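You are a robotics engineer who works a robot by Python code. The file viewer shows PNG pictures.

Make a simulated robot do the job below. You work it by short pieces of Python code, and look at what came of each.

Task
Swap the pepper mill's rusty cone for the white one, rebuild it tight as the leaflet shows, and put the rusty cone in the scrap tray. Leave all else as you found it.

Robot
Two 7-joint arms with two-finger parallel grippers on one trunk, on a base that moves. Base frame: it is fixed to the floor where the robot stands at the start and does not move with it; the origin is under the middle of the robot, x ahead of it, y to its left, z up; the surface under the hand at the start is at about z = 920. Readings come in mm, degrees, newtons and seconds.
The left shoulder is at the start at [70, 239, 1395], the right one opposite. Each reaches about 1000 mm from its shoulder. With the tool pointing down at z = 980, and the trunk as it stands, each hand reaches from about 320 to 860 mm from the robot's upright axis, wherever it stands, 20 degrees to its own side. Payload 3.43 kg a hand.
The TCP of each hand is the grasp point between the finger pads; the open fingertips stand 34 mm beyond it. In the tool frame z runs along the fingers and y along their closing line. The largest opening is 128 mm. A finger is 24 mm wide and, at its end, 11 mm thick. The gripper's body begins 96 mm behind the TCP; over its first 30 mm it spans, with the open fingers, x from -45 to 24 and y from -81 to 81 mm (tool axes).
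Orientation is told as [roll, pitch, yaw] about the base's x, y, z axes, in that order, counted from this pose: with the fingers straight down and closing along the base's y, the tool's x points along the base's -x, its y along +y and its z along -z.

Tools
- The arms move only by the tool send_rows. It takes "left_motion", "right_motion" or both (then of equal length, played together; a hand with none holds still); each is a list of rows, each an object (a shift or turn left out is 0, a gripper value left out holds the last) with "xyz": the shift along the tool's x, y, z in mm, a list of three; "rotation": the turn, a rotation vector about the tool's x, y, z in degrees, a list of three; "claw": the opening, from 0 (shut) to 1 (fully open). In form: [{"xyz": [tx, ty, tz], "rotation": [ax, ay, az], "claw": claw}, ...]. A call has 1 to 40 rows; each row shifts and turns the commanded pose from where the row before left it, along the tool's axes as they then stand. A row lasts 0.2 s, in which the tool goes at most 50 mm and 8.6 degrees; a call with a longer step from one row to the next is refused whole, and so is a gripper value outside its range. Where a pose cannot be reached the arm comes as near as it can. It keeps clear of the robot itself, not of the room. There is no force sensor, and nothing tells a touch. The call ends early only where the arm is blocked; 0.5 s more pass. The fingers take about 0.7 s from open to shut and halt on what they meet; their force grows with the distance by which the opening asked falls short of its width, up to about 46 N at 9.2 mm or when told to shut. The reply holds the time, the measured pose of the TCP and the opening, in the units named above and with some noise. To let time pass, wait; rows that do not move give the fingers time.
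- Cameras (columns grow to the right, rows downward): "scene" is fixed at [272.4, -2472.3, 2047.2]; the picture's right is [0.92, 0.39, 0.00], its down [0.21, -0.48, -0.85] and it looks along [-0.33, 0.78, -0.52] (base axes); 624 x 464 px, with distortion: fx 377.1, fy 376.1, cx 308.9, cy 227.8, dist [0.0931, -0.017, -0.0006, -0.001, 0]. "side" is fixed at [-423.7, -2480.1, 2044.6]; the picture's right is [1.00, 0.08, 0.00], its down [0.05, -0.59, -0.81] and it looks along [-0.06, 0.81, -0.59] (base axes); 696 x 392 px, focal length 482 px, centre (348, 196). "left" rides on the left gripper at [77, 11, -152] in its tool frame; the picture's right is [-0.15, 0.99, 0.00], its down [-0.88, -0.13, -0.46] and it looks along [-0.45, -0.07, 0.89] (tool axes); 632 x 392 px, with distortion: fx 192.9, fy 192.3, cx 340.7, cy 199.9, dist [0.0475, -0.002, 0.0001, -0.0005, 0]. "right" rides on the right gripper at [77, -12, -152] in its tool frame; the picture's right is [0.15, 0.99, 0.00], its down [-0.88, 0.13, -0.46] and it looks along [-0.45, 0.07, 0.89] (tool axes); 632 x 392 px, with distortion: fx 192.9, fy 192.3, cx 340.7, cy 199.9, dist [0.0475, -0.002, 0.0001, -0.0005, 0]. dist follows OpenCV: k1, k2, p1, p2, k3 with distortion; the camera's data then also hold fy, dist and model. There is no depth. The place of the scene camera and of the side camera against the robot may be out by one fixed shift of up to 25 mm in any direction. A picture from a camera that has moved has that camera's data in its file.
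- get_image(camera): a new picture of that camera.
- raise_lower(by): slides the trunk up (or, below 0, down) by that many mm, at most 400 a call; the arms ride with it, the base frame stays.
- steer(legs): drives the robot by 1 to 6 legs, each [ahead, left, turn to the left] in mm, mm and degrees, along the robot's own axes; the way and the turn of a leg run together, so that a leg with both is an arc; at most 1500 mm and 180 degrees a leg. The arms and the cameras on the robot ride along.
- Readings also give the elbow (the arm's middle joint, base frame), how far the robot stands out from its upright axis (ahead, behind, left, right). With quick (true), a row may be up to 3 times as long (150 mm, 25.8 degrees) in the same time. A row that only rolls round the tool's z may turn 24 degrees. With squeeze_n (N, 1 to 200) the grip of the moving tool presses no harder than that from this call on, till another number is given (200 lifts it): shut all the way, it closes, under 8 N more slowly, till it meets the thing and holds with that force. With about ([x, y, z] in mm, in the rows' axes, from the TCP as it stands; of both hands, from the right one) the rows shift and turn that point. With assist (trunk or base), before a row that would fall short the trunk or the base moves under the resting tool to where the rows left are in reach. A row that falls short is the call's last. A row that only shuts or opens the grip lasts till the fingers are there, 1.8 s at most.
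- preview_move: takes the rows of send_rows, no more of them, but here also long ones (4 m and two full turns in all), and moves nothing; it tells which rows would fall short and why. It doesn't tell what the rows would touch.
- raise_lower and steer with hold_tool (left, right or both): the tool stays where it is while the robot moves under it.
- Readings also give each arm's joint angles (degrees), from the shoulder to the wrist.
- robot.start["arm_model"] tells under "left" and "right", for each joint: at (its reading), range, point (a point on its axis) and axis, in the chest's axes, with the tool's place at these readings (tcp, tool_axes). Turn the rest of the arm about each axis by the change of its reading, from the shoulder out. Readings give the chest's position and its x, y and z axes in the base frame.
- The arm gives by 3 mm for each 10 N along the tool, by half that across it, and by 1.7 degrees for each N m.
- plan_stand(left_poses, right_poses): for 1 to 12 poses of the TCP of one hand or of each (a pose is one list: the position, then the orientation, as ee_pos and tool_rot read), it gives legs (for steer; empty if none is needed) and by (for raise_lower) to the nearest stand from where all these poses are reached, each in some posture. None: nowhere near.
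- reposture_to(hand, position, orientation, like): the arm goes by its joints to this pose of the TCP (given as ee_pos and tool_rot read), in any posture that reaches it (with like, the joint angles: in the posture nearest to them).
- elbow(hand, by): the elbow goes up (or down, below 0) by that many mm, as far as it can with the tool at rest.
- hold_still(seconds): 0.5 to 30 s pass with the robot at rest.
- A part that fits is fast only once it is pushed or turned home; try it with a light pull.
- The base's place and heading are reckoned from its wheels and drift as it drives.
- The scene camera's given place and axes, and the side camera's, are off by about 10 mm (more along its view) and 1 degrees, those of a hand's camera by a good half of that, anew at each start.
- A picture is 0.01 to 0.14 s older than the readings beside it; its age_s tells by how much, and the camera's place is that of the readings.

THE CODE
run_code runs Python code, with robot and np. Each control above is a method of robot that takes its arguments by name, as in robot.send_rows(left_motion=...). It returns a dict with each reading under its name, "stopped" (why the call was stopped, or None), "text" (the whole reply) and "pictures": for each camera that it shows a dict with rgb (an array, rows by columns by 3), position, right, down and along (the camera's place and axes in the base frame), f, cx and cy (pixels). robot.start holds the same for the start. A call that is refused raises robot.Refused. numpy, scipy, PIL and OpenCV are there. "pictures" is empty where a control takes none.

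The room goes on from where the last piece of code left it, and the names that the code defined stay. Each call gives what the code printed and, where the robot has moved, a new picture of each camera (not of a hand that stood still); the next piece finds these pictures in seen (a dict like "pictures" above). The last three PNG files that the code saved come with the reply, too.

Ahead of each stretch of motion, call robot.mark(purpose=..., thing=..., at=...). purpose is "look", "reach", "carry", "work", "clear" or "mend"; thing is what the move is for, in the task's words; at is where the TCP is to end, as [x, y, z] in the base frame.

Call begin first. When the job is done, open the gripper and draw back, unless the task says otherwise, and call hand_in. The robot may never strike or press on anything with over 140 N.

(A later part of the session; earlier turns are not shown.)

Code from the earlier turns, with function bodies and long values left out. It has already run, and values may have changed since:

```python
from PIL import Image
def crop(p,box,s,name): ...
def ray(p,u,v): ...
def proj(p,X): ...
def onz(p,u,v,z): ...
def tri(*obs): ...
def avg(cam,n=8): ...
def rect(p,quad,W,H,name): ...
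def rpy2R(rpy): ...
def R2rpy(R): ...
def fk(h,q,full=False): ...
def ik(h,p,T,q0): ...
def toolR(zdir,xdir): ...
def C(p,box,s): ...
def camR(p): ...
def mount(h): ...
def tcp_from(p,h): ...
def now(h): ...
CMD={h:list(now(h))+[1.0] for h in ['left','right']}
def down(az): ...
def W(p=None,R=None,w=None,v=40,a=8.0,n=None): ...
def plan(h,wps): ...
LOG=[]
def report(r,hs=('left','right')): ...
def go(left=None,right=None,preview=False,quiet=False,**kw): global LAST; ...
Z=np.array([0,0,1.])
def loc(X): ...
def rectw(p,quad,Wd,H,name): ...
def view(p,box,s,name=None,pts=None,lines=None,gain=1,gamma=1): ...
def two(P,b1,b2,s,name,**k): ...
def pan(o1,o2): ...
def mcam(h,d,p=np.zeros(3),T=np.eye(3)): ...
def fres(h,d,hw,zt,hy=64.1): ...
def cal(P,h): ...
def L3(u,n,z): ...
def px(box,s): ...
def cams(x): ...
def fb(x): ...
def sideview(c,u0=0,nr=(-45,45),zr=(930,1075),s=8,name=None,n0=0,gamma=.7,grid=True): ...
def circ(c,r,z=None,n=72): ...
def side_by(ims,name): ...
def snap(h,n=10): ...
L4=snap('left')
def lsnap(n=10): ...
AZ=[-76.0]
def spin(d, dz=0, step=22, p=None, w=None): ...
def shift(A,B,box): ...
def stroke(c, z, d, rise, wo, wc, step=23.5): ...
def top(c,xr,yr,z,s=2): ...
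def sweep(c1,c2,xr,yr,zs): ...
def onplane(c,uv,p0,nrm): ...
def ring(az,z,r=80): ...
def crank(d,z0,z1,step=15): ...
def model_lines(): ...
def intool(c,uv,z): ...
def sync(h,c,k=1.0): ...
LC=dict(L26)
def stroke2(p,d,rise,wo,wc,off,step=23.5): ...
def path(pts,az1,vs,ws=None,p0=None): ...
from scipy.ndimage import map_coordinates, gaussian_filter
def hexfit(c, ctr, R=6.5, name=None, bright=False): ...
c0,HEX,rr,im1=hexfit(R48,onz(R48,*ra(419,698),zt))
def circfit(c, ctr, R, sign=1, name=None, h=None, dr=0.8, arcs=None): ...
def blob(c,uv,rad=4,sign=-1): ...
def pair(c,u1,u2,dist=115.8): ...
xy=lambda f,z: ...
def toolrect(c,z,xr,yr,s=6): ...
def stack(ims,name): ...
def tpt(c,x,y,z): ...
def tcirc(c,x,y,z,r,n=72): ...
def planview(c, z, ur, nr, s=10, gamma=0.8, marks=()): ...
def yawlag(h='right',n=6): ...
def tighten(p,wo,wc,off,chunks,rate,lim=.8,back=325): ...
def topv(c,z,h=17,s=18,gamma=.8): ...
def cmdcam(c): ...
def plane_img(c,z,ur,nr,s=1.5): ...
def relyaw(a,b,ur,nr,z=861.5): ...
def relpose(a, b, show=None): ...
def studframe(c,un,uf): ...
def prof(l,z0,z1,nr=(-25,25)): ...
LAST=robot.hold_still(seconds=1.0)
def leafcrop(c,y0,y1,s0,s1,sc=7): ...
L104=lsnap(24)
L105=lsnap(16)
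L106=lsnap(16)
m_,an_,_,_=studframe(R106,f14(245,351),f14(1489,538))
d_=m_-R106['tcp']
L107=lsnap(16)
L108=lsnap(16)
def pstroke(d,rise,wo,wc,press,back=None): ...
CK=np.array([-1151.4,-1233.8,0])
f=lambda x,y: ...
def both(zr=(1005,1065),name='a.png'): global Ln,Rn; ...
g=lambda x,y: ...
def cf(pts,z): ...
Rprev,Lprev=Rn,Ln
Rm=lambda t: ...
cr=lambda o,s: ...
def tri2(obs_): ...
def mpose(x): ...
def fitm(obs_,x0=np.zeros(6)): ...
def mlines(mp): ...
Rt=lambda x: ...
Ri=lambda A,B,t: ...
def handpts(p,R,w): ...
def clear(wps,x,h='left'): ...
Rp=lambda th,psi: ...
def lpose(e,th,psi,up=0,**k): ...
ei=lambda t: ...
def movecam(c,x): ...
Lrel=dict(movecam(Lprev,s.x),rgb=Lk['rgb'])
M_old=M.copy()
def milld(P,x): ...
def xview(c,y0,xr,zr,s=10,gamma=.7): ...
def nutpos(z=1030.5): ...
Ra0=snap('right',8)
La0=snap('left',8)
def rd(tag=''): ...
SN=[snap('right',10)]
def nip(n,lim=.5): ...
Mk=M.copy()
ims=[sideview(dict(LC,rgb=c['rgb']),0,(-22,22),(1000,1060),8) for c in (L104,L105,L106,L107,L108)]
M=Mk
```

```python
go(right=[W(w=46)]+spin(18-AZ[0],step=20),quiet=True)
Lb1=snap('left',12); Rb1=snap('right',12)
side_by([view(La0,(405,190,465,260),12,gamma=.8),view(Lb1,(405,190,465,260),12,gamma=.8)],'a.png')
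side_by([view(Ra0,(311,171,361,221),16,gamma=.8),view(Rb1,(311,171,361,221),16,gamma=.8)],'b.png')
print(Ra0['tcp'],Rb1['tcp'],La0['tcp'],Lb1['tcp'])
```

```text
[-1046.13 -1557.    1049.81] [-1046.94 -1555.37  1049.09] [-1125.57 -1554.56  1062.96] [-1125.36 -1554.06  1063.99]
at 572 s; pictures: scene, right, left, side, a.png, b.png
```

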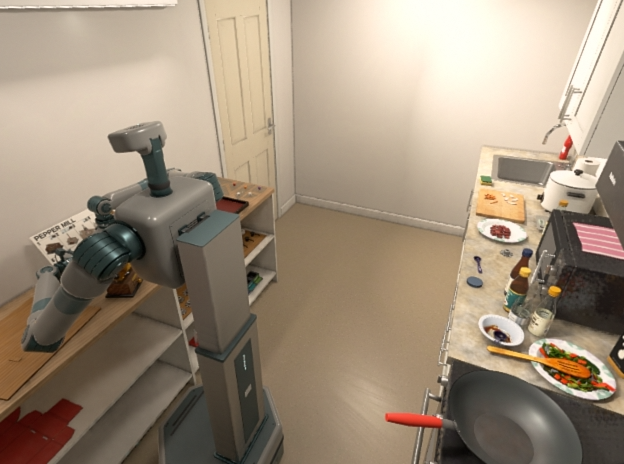

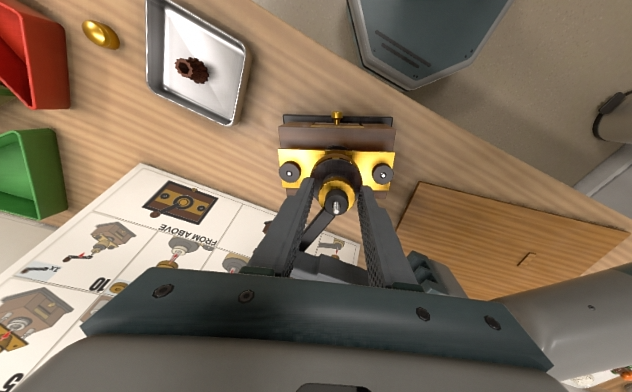

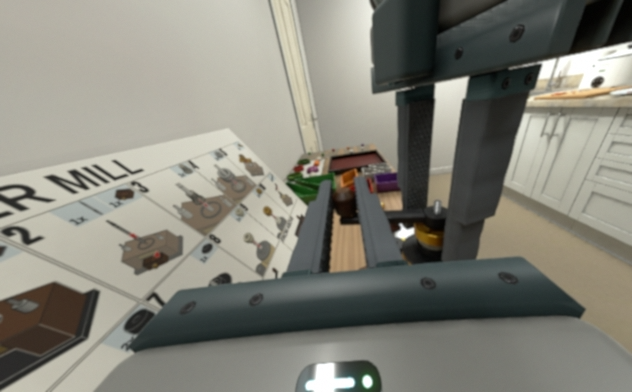

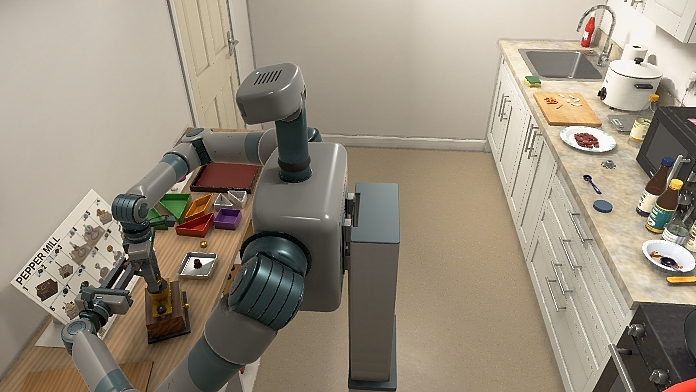

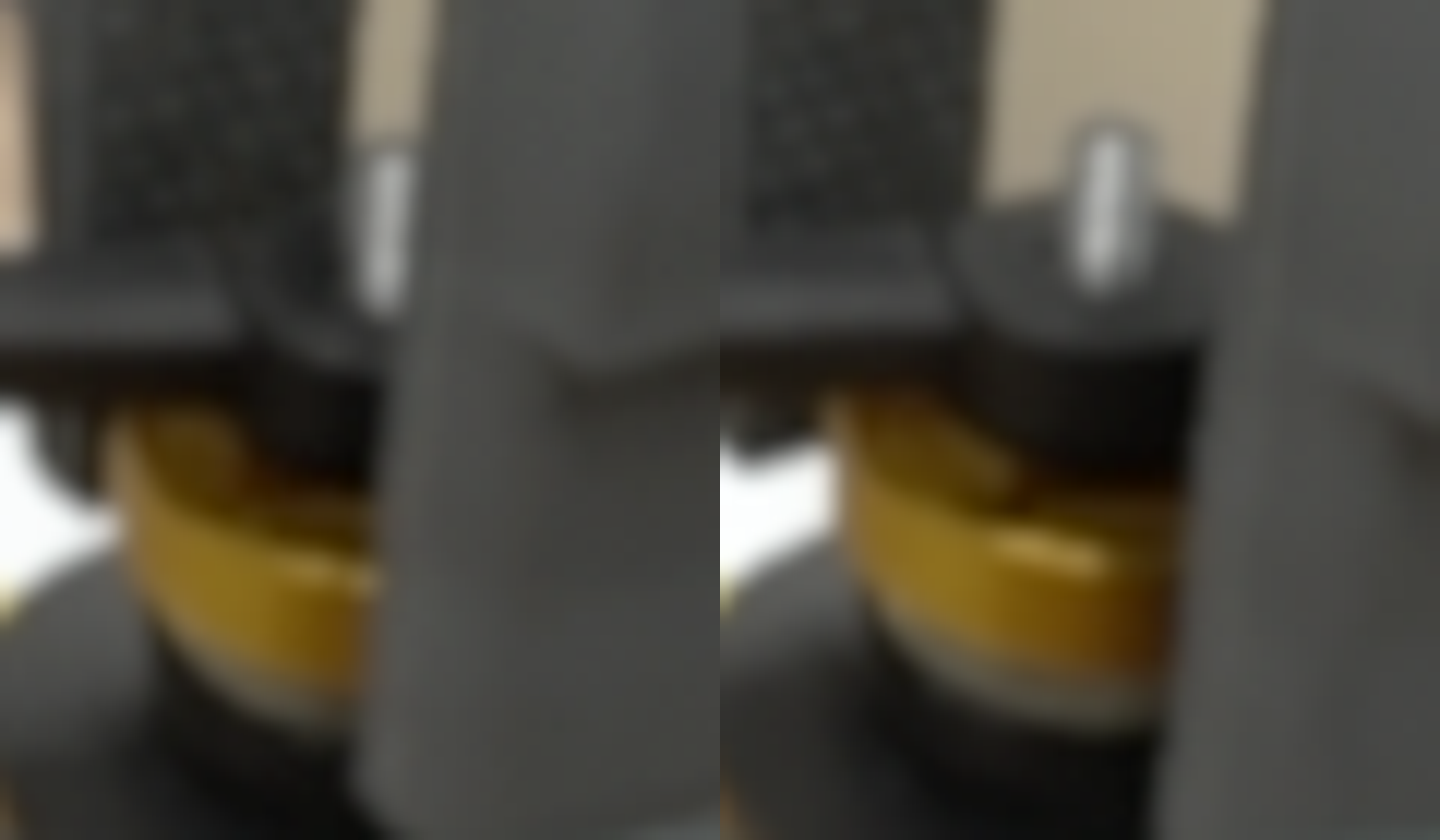

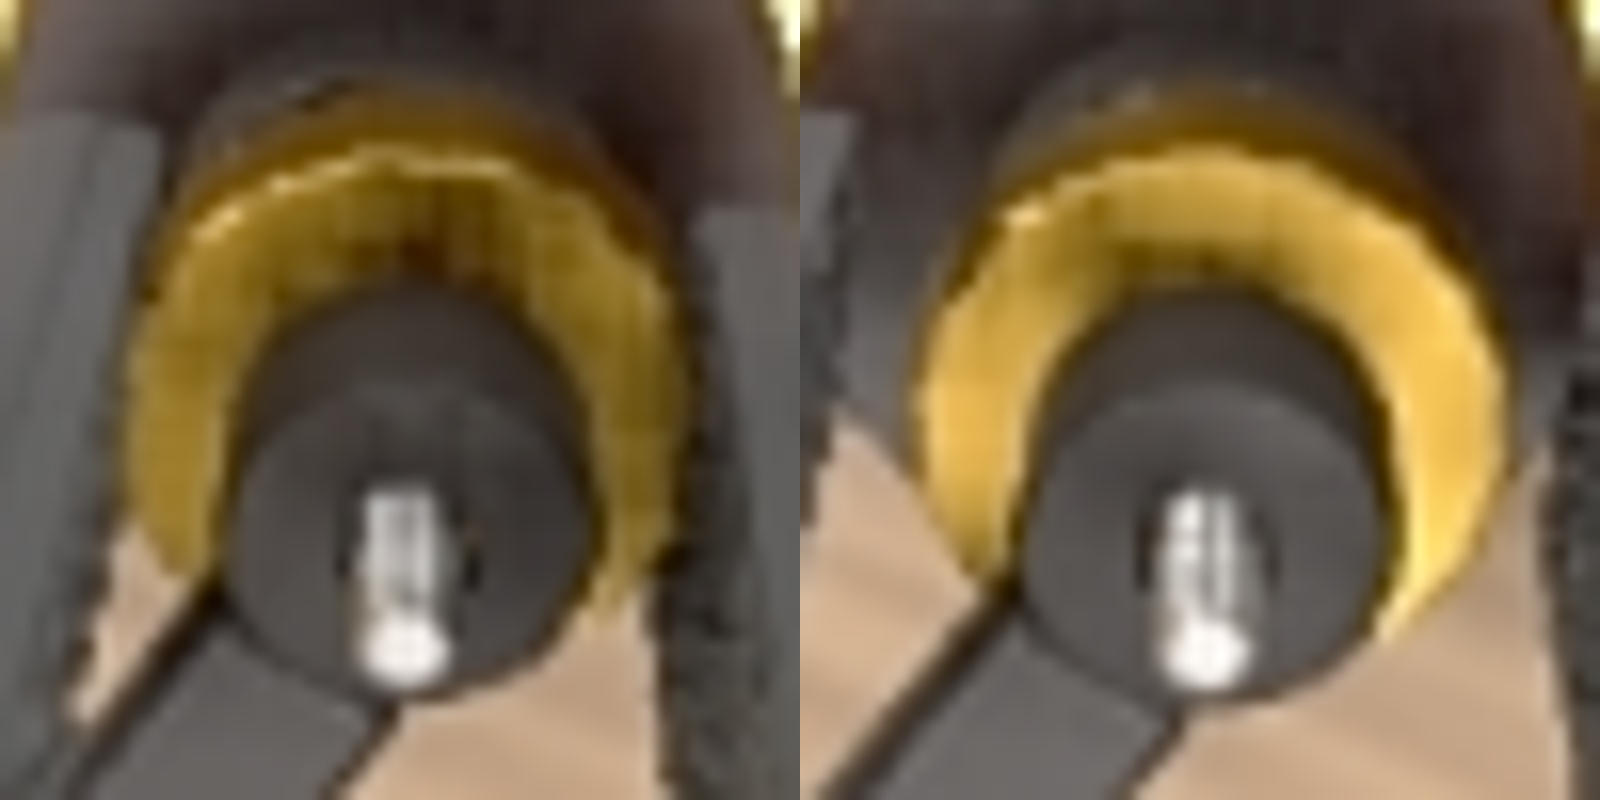

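```python
def prof(c,u,v0,v1,ch=None,wd=1):
    g=c['rgb'].astype(float); g=g.mean(2) if ch is None else (g[...,0]-g[...,2] if ch=='y' else g[...,ch])
    vs=np.arange(v0,v1,1.); return vs,np.mean([map_coordinates(g,[vs,0*vs+u+d],order=1) for d in np.linspace(-wd/2,wd/2,3)],0)
np.set_printoptions(linewidth=220,precision=2,suppress=True)
for nm,c,u in (('La0',La0,405+390/12-.5),('Lb1',Lb1,405+388/12-.5)):
    print(nm,'stud',np.round(prof(c,u,198,206,2)[1]).astype(int),np.round(prof(c,u-.6,211,222,2)[1]).astype(int))
    for uu in (424,428,432): print('  nut',uu,np.round(prof(c,uu,226,253,'y')[1]).astype(int))
    for uu in (428,432): print('  boss',uu,np.round(prof(c,uu,243,257)[1]).astype(int))
for nm,c in (('Ra0',Ra0),('Rb1',Rb1)):
    b=blob(c,(311+405/16-.5,171+654/16-.5),3,1); print(nm,b,intool(c,b,c['tcp'][2]-1054))
    c_=circfit(c,np.r_[c['tcp'][:2],1030.5]-c['T'][:,0]*1.5,17.3,sign=-1); print('  nut',c['T'].T@(c_[0]-c['tcp']),c_[1:])
    c_=circfit(c,np.r_[c['tcp'][:2],1043.5]-c['T'][:,0]*1.5,10.3,sign=0); print('  hub',c['T'].T@(c_[0]-c['tcp']),c_[1:])
    c_=circfit(c,np.r_[c['tcp'][:2],998.5],28.5,sign=1); print('  lid',c['T'].T@(c_[0]-c['tcp']),c_[1:])
```

```text
La0 stud [114 113 107  95  97 122 139 141] [136 136 127 111  87  59  40  37  37  35  29]
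  nut 424 [ 30  37  42  45  47  49  53  63  75  86  95  99 101 101 100  98  90  77  58  40  26  17  11   7   5   3   3]
  nut 428 [ 5  8 13 20 28 36 42 47 54 69 82 92 96 96 94 94 93 90 81 66 47 30 19 13  7  5  3]
  nut 432 [ 2  3  5  9 18 28 37 40 44 54 67 79 84 83 80 78 78 78 74 67 55 39 26 17 11  6  4]
  boss 428 [60 61 61 59 58 54 43 26 15 12 10 10  8  7]
  boss 432 [46 47 47 47 44 41 38 32 23 14 10  9  9  7]
Lb1 stud [114 107 103 121 146 154 154 155] [133 111  87  61  43  37  35  30  19  10   7]
  nut 424 [ 45  52  57  59  60  64  72  84  93 100 103 103 104 102  96  85  67  47  30  19  13   9   6   3   3   3   2]
  nut 428 [ 17  28  38  44  44  44  43  64  82  95 101 100  98  98  97  95  88  74  56  37  24  16  11   8   5   4   3]
  nut 432 [ 5  6 11 17 25 32 42 56 74 90 97 96 92 89 88 87 86 80 68 51 35 23 16 11  7  5  3]
  boss 428 [64 63 58 56 54 45 31 20 14 12 11 10  8  7]
  boss 432 [52 52 52 49 51 51 42 25 12  9  8  9  8  8]
Ra0 [335.77 210.64] [-1.03  0.4  -4.19]
  nut [ 0.89 -0.03 19.32] (np.float64(16.898098407459383), np.float64(0.5470762364653659))
  hub [-1.36  0.52  6.31] (np.float64(10.927068238182663), np.float64(0.655103707001884))
  lid [-2.44 -1.52 51.3 ] (np.float64(30.13279696921548), np.float64(0.36484746332302165))
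Rb1 [335.81 210.72] [-0.68  0.4  -4.91]
  nut [ 1.2   0.47 18.58] (np.float64(17.232063930308122), np.float64(0.7244463439730072))
  hub [-1.31  0.24  5.59] (np.float64(10.898311906402949), np.float64(0.7638050213772326))
  lid [-1.   -1.37 50.59] (np.float64(28.603418246935913), np.float64(0.2784580630588703))
at 572 s; pictures: none, as the robot has not moved
```

```python
import re
def parse(tx,k_):
    m=re.search(k_+r': (\[.*?\]|[-\d.]+)',tx); return eval(m.group(1))
for t,c_,tx in LOG:
    if 27<t<76 or 335<t<428 or t>547:
        R=c_['right'][1]; azc=np.degrees(np.arctan2(R[1,0],R[0,0])); yaw=parse(tx,'right_tool_rot')[2]
        lagr=((yaw-180-azc)+180)%360-180
        print(t,'az',round(azc),'lagread',round(lagr,2),'wc',round(c_['right'][2]*128),'w',parse(tx,'right_gripper_width'),'z',round(c_['right'][0][2],1),'Lerr',np.round(np.array(parse(tx,'left_ee_pos'))-c_['left'][0],1),'Rerr',np.round(np.array(parse(tx,'right_ee_pos'))-c_['right'][0],1))
```

```text
27.1 az -76 lagread 0.0 wc 36 w 36.0 z 1079.0 Lerr [1.1 0.  0.7] Rerr [-1.  -1.9  1.9]
30.0 az -34 lagread 0.0 wc 10 w 24.2 z 1080.0 Lerr [ 1.6 -0.6  0.7] Rerr [ 0.7 -0.6  0.9]
34.4 az -34 lagread -0.1 wc 10 w 24.3 z 1080.0 Lerr [ 1.  -0.4  1.8] Rerr [ 0.2 -0.4  0.9]
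36.7 az 66 lagread 0.3 wc 10 w 24.2 z 1080.5 Lerr [ 1.4 -0.1  2. ] Rerr [ 0.6 -0.6  0.6]
38.9 az -114 lagread -0.1 wc 10 w 23.8 z 1081.8 Lerr [ 1.  -0.5  2.1] Rerr [ 0.3  0.1 -0.5]
39.6 az -114 lagread -0.1 wc 10 w 23.8 z 1084.3 Lerr [ 1.1 -1.8  1.5] Rerr [-0.5 -0.3 -0.9]
47.2 az -114 lagread -0.2 wc 10 w 23.2 z 1083.1 Lerr [ 1.5 -0.6  2.5] Rerr [ 0.6 -0.5 -0.4]
54.8 az -114 lagread 0.2 wc 10 w 23.2 z 1084.5 Lerr [ 1.6 -0.3  2.7] Rerr [-0.1 -0.9 -1.1]
62.4 az -114 lagread 0.3 wc 10 w 23.2 z 1086.1 Lerr [ 1.5 -0.1  2.5] Rerr [-0.3 -1.3 -1.4]
70.0 az -114 lagread 0.1 wc 10 w 23.2 z 1087.2 Lerr [ 1.2 -1.9  1.4] Rerr [ 0.2  0.3 -2. ]
71.3 az -114 lagread 0.1 wc 10 w 23.2 z 1113.2 Lerr [ 1.2 -2.2  1.4] Rerr [-1.   1.  -0.5]
75.1 az 180 lagread 0.0 wc 10 w 23.2 z 898.3 Lerr [ 1.8 -0.3  0.9] Rerr [-0.8 -0.5  0. ]
335.2 az -105 lagread 0.2 wc 10 w 23.1 z 997.0 Lerr [-0.4 -0.5 -2.4] Rerr [-0.1 -1.  10. ]
336.9 az -105 lagread 0.3 wc 10 w 23.1 z 1002.0 Lerr [ 0.  -0.2 -2.3] Rerr [-0.4 -1.1  0.2]
337.7 az -105 lagread 0.3 wc 10 w 23.1 z 996.5 Lerr [-0.1 -0.2 -2.3] Rerr [-0.6 -1.7  2.9]
341.7 az -70 lagread 0.2 wc 10 w 23.1 z 995.7 Lerr [ 1.9  0.6 -1.7] Rerr [ 0.6 -0.9  2.1]
349.1 az -70 lagread -0.2 wc 10 w 22.8 z 995.0 Lerr [ 1.5  0.5 -1.7] Rerr [ 0.1 -1.9  1.1]
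356.7 az -70 lagread 0.2 wc 10 w 22.9 z 994.2 Lerr [ 1.9  0.6 -1.6] Rerr [-1.5 -0.4  0.8]
364.3 az -70 lagread 0.0 wc 10 w 23.3 z 993.4 Lerr [ 1.7  0.7 -1.6] Rerr [-1.2 -0.6  0.6]
370.5 az 115 lagread 0.0 wc 10 w 23.4 z 993.1 Lerr [-0.8  1.1 -1.5] Rerr [-0.6 -2.9 -2.9]
372.1 az 15 lagread 0.6 wc 10 w 24.6 z 992.9 Lerr [-1.3  1.  -1.4] Rerr [ 0.7 -1.4 -1.3]
373.7 az -70 lagread 0.9 wc 10 w 24.4 z 992.7 Lerr [-1.   1.1 -1.4] Rerr [-1.8 -1.6 -0.5]
374.7 az -84 lagread 0.3 wc 10 w 24.4 z 992.7 Lerr [-1.   1.  -1.4] Rerr [-1.7  0.3  0.6]
380.9 az 115 lagread 0.1 wc 38 w 38.5 z 942.0 Lerr [-0.3  0.7 -1.4] Rerr [-0.1 -0.1 -0.6]
382.6 az 135 lagread 0.1 wc 10 w 23.0 z 898.6 Lerr [ 0.7 -0.2 -2.1] Rerr [ 0.2 -0.7 -1.2]
385.6 az -135 lagread 0.2 wc 10 w 23.0 z 1032.0 Lerr [ 0.7  0.1 -2.2] Rerr [-0.8 -0.7 -0.2]
387.4 az -135 lagread 0.1 wc 10 w 23.0 z 1001.5 Lerr [ 0.7  0.  -2.1] Rerr [-0.9  0.4 -0.2]
388.2 az -135 lagread 0.1 wc 10 w 23.0 z 996.3 Lerr [ 0.7  0.  -2.1] Rerr [-0.4 -0.8  3.1]
392.4 az -82 lagread 0.1 wc 10 w 23.0 z 995.5 Lerr [ 1.  -0.1 -2. ] Rerr [0.2 0.1 1.3]
400.0 az -82 lagread 0.2 wc 10 w 23.0 z 994.8 Lerr [ 1.1  0.3 -1.8] Rerr [-0.9  1.7 -1.2]
407.6 az -82 lagread 0.2 wc 10 w 24.1 z 994.0 Lerr [ 0.6  0.1 -1.7] Rerr [-0.1 -1.1 -1. ]
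415.0 az -82 lagread 0.1 wc 10 w 24.7 z 993.2 Lerr [ 0.7 -0.1 -1.8] Rerr [-0.9  0.3 -2.5]
421.2 az 93 lagread -0.2 wc 10 w 24.2 z 993.6 Lerr [ 0.6 -0.2 -1.8] Rerr [-0.3 -0.4 -2.6]
423.3 az -17 lagread 0.3 wc 10 w 24.7 z 993.4 Lerr [ 0.3 -0.4 -1.8] Rerr [ 0.9  0.2 -0.8]
424.3 az -55 lagread 0.5 wc 10 w 24.7 z 993.4 Lerr [0.  0.5 0.5] Rerr [ 1.2 -0.3 -0.6]
425.4 az -82 lagread 0.6 wc 10 w 22.7 z 993.3 Lerr [0.1 0.6 0.5] Rerr [ 0.7 -0.3 -0.4]
427.1 az -67 lagread -0.2 wc 34 w 34.2 z 1018.0 Lerr [ 0.5 -0.1 -0.6] Rerr [ 1.2  0.8 -1.6]
547.6 az 15 lagread -0.2 wc 48 w 48.3 z 1074.0 Lerr [ 1.3  0.7 -1.7] Rerr [-0.  -0.2 -5.8]
549.2 az 15 lagread -0.2 wc 18 w 32.6 z 1052.0 Lerr [ 1.1  0.3 -1.7] Rerr [ 0.8 -0.3 -2.5]
550.4 az -10 lagread 0.4 wc 18 w 32.6 z 1052.0 Lerr [ 1.1  0.5 -1.6] Rerr [ 0.9 -0.  -2.6]
551.6 az -35 lagread 0.0 wc 18 w 32.6 z 1052.0 Lerr [ 0.8  0.5 -1.7] Rerr [ 0.1  1.1 -2.1]
555.1 az -40 lagread 0.2 wc 18 w 32.9 z 1052.0 Lerr [ 0.8  0.8 -2.1] Rerr [-0.1 -1.  -3.5]
558.4 az -40 lagread 0.3 wc 18 w 32.5 z 1052.0 Lerr [ 0.7  0.8 -1.9] Rerr [-0.4 -1.1 -3.1]
560.1 az 18 lagread 0.2 wc 18 w 32.5 z 1052.0 Lerr [ 1.2  1.2 -1.3] Rerr [-0.  -1.1 -2.5]
561.2 az -2 lagread 0.2 wc 18 w 32.5 z 1052.0 Lerr [ 1.1  1.2 -1.1] Rerr [-0.2 -0.7 -2.4]
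562.2 az -21 lagread -0.2 wc 18 w 32.5 z 1052.0 Lerr [ 0.8  1.5 -1.1] Rerr [-0.5 -0.3 -2.8]
563.2 az -40 lagread 0.0 wc 18 w 32.5 z 1052.0 Lerr [ 1.   1.7 -1.3] Rerr [-0.   0.9 -2.7]
566.5 az -40 lagread -0.1 wc 18 w 32.8 z 1052.0 Lerr [ 1.   1.3 -1.1] Rerr [ 0.1  0.8 -2.7]
569.9 az -40 lagread 0.0 wc 18 w 34.8 z 1052.0 Lerr [ 0.7  1.2 -1.1] Rerr [-0.   0.5 -3.2]
571.7 az 18 lagread -0.1 wc 46 w 46.0 z 1052.0 Lerr [ 1.2  1.4 -1.2] Rerr [-0.5  0.4 -2.3]
at 572 s; pictures: none, as the robot has not moved
```

```python
def rd2():
    yaw=LAST['right_tool_rot'][2]; lr=((yaw-180-AZ[0])+180)%360-180
    print(round(AZ[0],1),'lag',yawlag(n=10),round(lr,2),'w',LAST['right_gripper_width'],'Rerr',np.round(np.array(LAST['right_ee_pos'])-CMD['right'][0],1),'Lerr',np.round(np.array(LAST['left_ee_pos'])-CMD['left'][0],1),LAST['left_tool_rot'],LAST['right_joint angles'][6],LAST['time'])
go(right=[W(w=18)],quiet=True); rd2(); PS=[(snap('right',8),snap('left',8))]
for i in range(10):
    go(right=spin(-5.8,step=8),quiet=True); rd2(); PS.append((snap('right',8),snap('left',8)))
im=Image.new('RGB',(6*300,2*340))
for i,(r_,l_) in enumerate(PS): im.paste(view(r_,(326,196,346,218),15,gamma=.6),((i%6)*300,(i//6)*340))
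im.save('a.png')
```

```text
18 lag -0.12 -0.1 w 34.3 Rerr [-0.6  0.3 -2.3] Lerr [ 1.   1.3 -1.2] [-81.6, 89.9, -171.7] 65.2 572.3
12.2 lag -0.04 0.1 w 34.3 Rerr [-0.5  0.4 -2.3] Lerr [ 1.2  1.3 -1.3] [-84.2, 90.0, -174.3] 70.8 573.1
6.4 lag -0.23 -0.2 w 34.3 Rerr [-0.9  0.3 -2.3] Lerr [ 0.8  1.2 -1.2] [-78.0, 89.9, -168.2] 76.6 573.9
0.6 lag 0.21 0.4 w 34.3 Rerr [-0.9  0.5 -2.3] Lerr [ 0.8  1.3 -1.2] [-74.2, 89.8, -164.4] 81.8 574.7
-5.2 lag 0.26 0.3 w 34.3 Rerr [-0.8  0.5 -2.3] Lerr [ 0.9  1.3 -1.2] [-71.1, 89.8, -161.3] 87.6 575.4
-11.0 lag 0.2 0.3 w 34.3 Rerr [-0.8  0.7 -2.3] Lerr [ 1.   1.3 -1.1] [-61.0, 89.8, -151.3] 93.2 576.1
-16.8 lag -0.04 0.0 w 34.3 Rerr [-0.7  0.4 -2.3] Lerr [ 1.   0.9 -1.1] [-67.7, 89.8, -158.0] 99.3 576.8
-22.6 lag -0.05 0.1 w 34.3 Rerr [-1.  -0.4 -2.2] Lerr [ 0.7  0.8 -1.1] [-64.3, 89.8, -154.4] 104.5 577.5
-28.4 lag -0.05 0.2 w 34.3 Rerr [-0.5 -0.4 -2.2] Lerr [ 1.   0.7 -1.1] [-62.5, 89.8, -152.7] 110.4 578.2
-34.2 lag 0.08 0.2 w 34.2 Rerr [-0.8  0.3 -1.9] Lerr [ 1.   0.9 -1.2] [-52.3, 89.8, -142.6] 116.0 578.9
-40.0 lag -0.35 -0.2 w 34.2 Rerr [-0.7  0.5 -1.9] Lerr [ 1.   0.9 -1.2] [-59.2, 89.9, -149.6] 121.9 579.6
at 580 s; pictures: scene, right, left, side, a.png
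```

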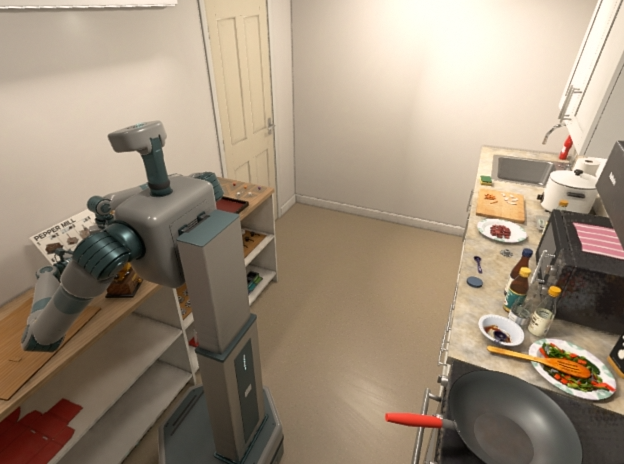

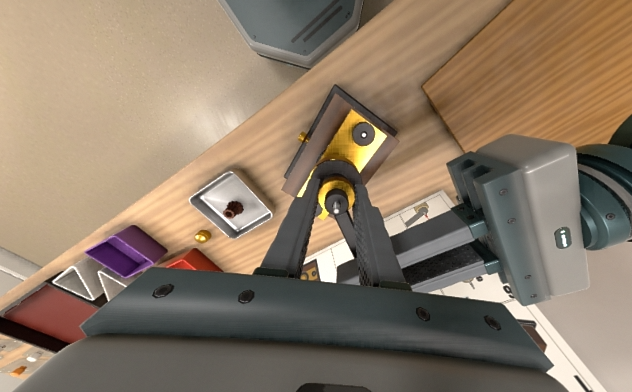

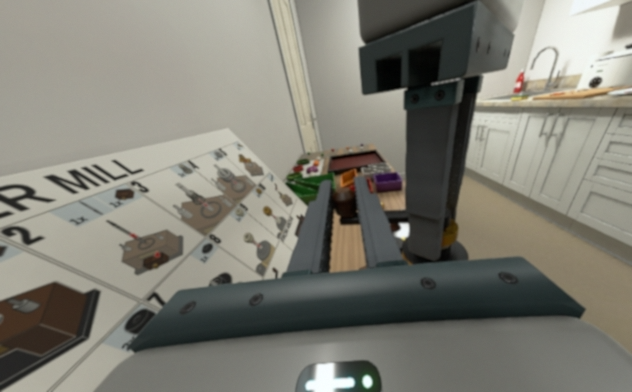

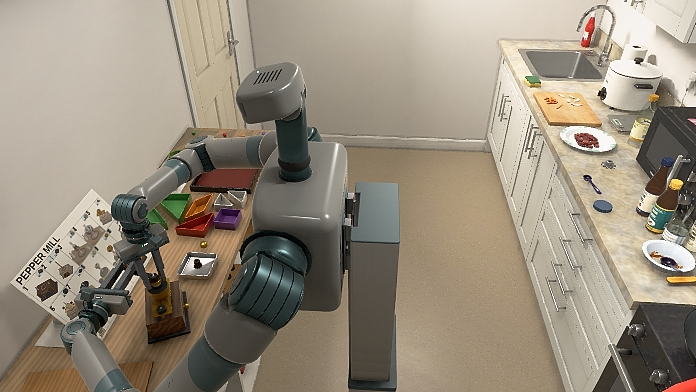

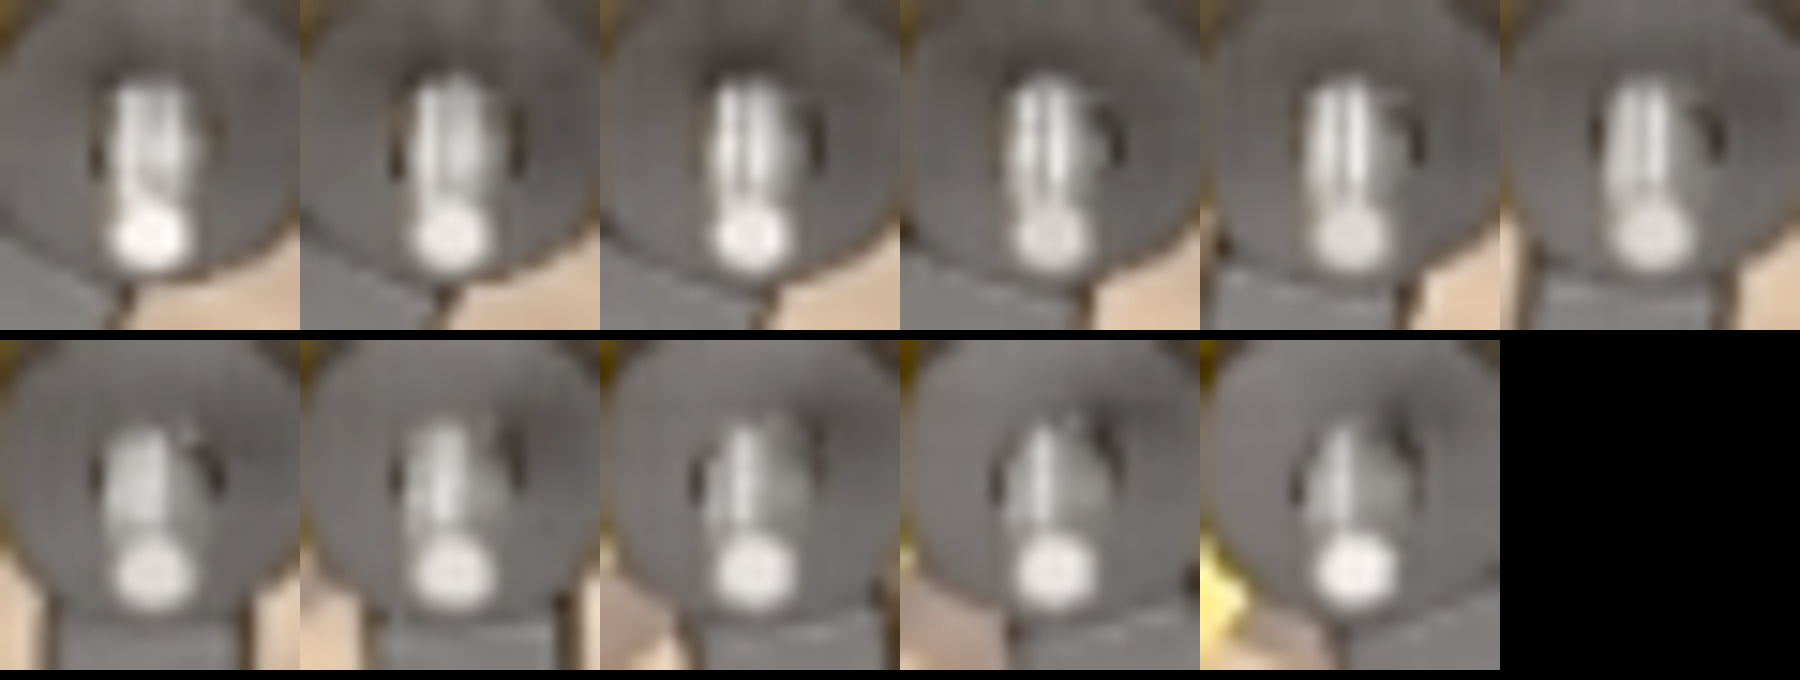

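```python
go(right=[W(w=41)]+spin(18-AZ[0],step=20)+[W(w=18)],quiet=True); rd2()
pL=CMD['left'][0].copy()
go(left=[W(pL+[-.8,0,-7],v=3.6)],quiet=True); rd2()
Rc0,Lc0=snap('right',8),snap('left',8)
for i in range(4):
    go(right=spin(-14.5,step=7.3),quiet=True); rd2()
Rc1,Lc1=snap('right',8),snap('left',8)
side_by([view(c,(320,170,470,270),6,gamma=.8) for c in (Lb1,Lc0)],'a.png')
side_by([view(c,(306,161,366,231),9,gamma=.8) for c in (PS[0][0],Rc0,Rc1)],'b.png')
```

```text
18.0 lag -0.21 0.1 w 32.5 Rerr [-0.  -0.3 -3.8] Lerr [ 1.1  1.2 -1.3] [-84.6, 89.9, -174.8] 65.0 581.6
18.0 lag -0.21 0.1 w 32.5 Rerr [-0.2 -0.3 -3.8] Lerr [ 0.9 -0.1  2. ] [116.4, 89.5, 26.6] 64.8 582.6
3.5 lag 0.08 0.3 w 32.9 Rerr [-0.   0.2 -3.8] Lerr [ 1.  -0.2  1.5] [124.9, 89.3, 34.7] 79.0 583.6
-11.0 lag 0.37 0.6 w 32.9 Rerr [-0.9 -0.7 -4.1] Lerr [0.8 0.3 2.1] [164.4, 89.6, 74.1] 92.7 584.6
-25.5 lag -0.11 0.0 w 32.9 Rerr [-0.4  1.2 -3.9] Lerr [0.5 0.2 1.9] [140.7, 89.7, 50.8] 107.7 585.5
-40.0 lag 0.07 0.2 w 32.9 Rerr [-0.   1.3 -3.9] Lerr [0.4 0.  1.7] [121.2, 89.6, 31.2] 121.8 586.5
at 587 s; pictures: scene, left, side, a.png, b.png
```

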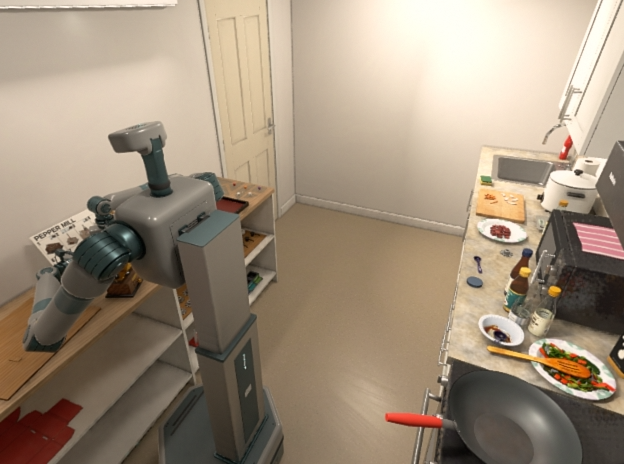

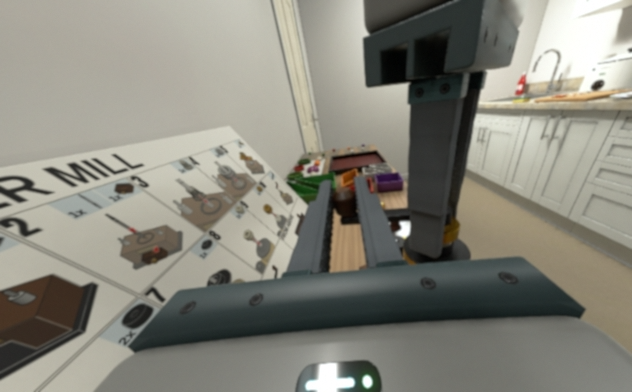

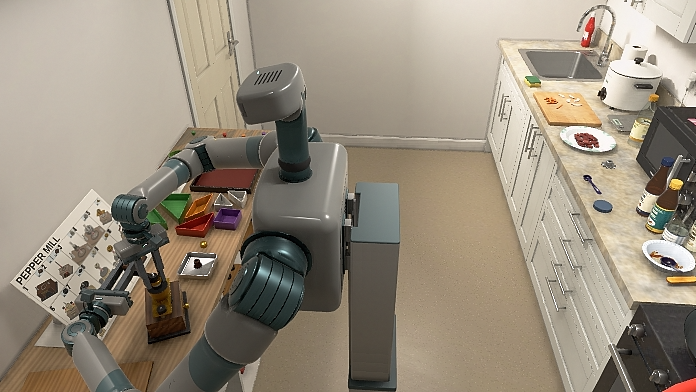

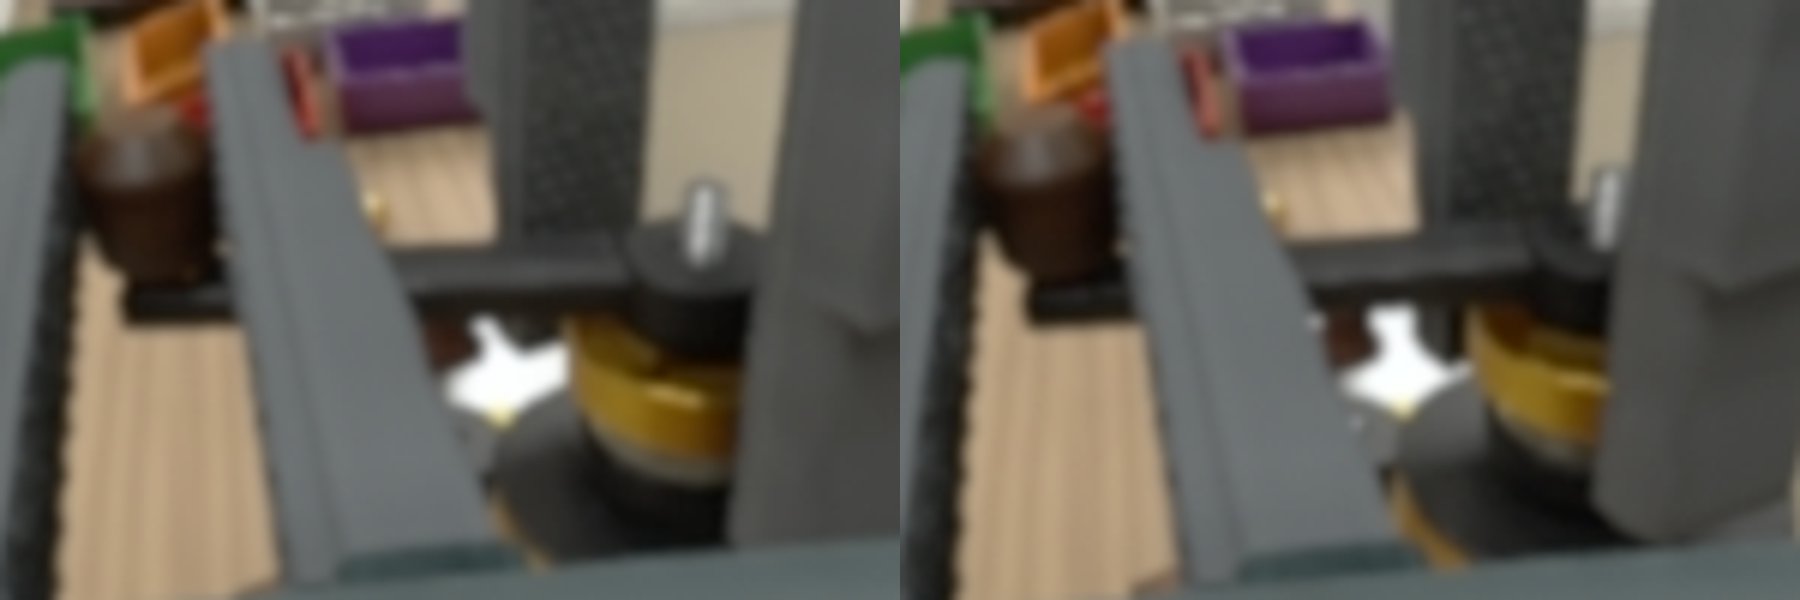

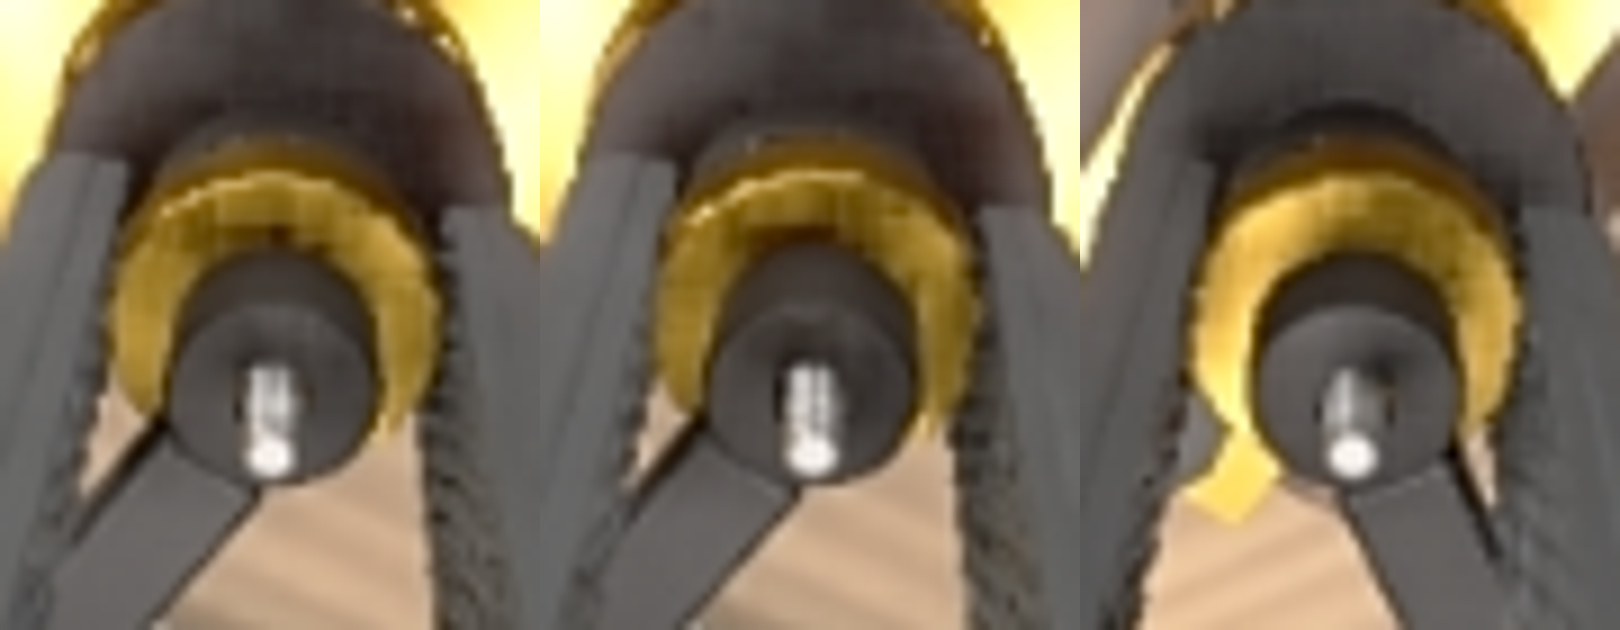

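```python
Mk=M.copy(); M=M_old.copy()
def wprof(c,z0,z1):
    c=dict(LC,rgb=c['rgb']); ns=np.arange(-12,12.01,.1); g=c['rgb'].astype(float).mean(2); g=(g/255)**2.2
    P=np.mean([map_coordinates(g,proj(c,np.array([L3(0,n,z) for n in ns]))[:,::-1].T,order=3) for z in np.linspace(z0,z1,6)],0)
    bg=np.r_[P[:25],P[-25:]].mean(); 
    i=np.where(P<bg-(bg-P.min())*.3)[0]; a,b=i[0],i[-1]
    def edge(i0,s):
        inner=P[i0+s*17]; h=(bg+inner)/2; j=i0-s*10
        while P[j]>h: j+=s
        return ns[j]
    return round(edge(b,-1)-edge(a,1),2)
for nm in ('L88','L89','L92','L96','L97','L98','L108','La','L109','L112'):
    c=globals().get(nm)
    try: print(nm,'stud',wprof(c,1045,1051),'hex',wprof(c,1036.5,1040),'thread',wprof(c,1021,1028) if nm in('L88','L89','L92','L96','L97','L98') else '')
    except Exception as e: print(nm,'err',e)
M=Mk
print(CK,HEX,an_,d_)
for nm in ('R109','R110','R111','R112'):
    c=globals()[nm]; print(nm,c['tcp'],c['t'])
for nm,z in (('R110',None),('R111',None),('R112',None)):
    c=globals()[nm]
    for zt in ((23,) if nm!='R110' else (23,)):
        try:
            r_=hexfit(c,tpt(c,0,0,zt),R=3.9); print(nm,c['T'].T@(r_[0]-c['tcp']),r_[1],r_[2])
        except Exception as e: print(e)
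```

```text
L88 stud 22.4 hex 22.4 thread 20.2
L89 stud 22.3 hex 22.4 thread 22.2
L92 stud 12.8 hex 6.9 thread 8.9
L96 err index 250 is out of bounds for axis 0 with size 241
L97 err index 250 is out of bounds for axis 0 with size 241
L98 stud 5.3 hex 2.3 thread 8.9
L108 stud 5.3 hex 8.0 thread 
La err list indices must be integers or slices, not str
L109 err index 250 is out of bounds for axis 0 with size 241
L112 stud 5.3 hex 7.3 thread 
[-1151.4 -1233.8     0. ] 29.84242233616975 114.84978696742132 [ 3.2  -5.82  0.  ]
R109 [-1150.28 -1233.65   941.4 ] 506.6
R110 [-1152.09 -1235.71   895.72] 508.4
R111 [-1151.99 -1234.92   916.86] 510.3
R112 [-1043.03 -1549.47  1091.54] 514.2
R110 [ 0.27  0.4  23.01] 53.32559967033018 3.9762698671113137
R111 [-0.47  0.06 23.  ] 57.22205294036746 3.4407776300232906
R112 [-0.01  0.06 23.  ] 8.902054400488652 3.905097792890356
at 587 s; pictures: none, as the robot has not moved
```

```python
pN=CMD['right'][0].copy()
go(left=[W(pL+[0,0,1.5],v=3)],right=[W(),W(pN+Z*4,v=2)],quiet=True); rd2()
Rc2,Lc2=snap('right',12),snap('left',12)
side_by([view(c,(311,171,361,221),16,gamma=.8) for c in (Rc1,Rc2)],'a.png')
side_by([view(c,(385,195,475,265),9,gamma=.7) for c in (PS[-1][1],Lc2)],'b.png')
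print(Rc1['tcp'],Rc2['tcp'],PS[-1][1]['tcp'],Lc2['tcp'])
for c in (SN[0],PS[-1][0],Rc1,Rc2):
    b=blob(c,(335.9,210.8),3,1); vs,P=prof(c,337,174,186,'y',3); print(b,np.round(P).astype(int))
```

```text
-40.0 lag -0.33 -0.2 w 32.9 Rerr [-0.   1.7 -4.6] Lerr [-0.9  0.1 -2.4] [-91.3, 89.6, 178.7] 122.5 587.6
[-1047.21 -1555.02  1047.68] [-1047.22 -1555.34  1050.77] [-1125.71 -1554.99  1063.68] [-1127.67 -1555.45  1065.14]
[335.88 210.44] [ 8 15 26 38 47 53 79 90 93 89 85 78]
[335.87 210.68] [ 7 14 26 40 50 58 81 94 98 95 90 87]
[335.7  210.94] [  8  15  29  45  56  63  88 105 111 108 102  94]
[335.7  210.89] [  8  15  31  48  61  67  89 102 105 102  96  90]
at 588 s; pictures: scene, left, side, a.png, b.png
```

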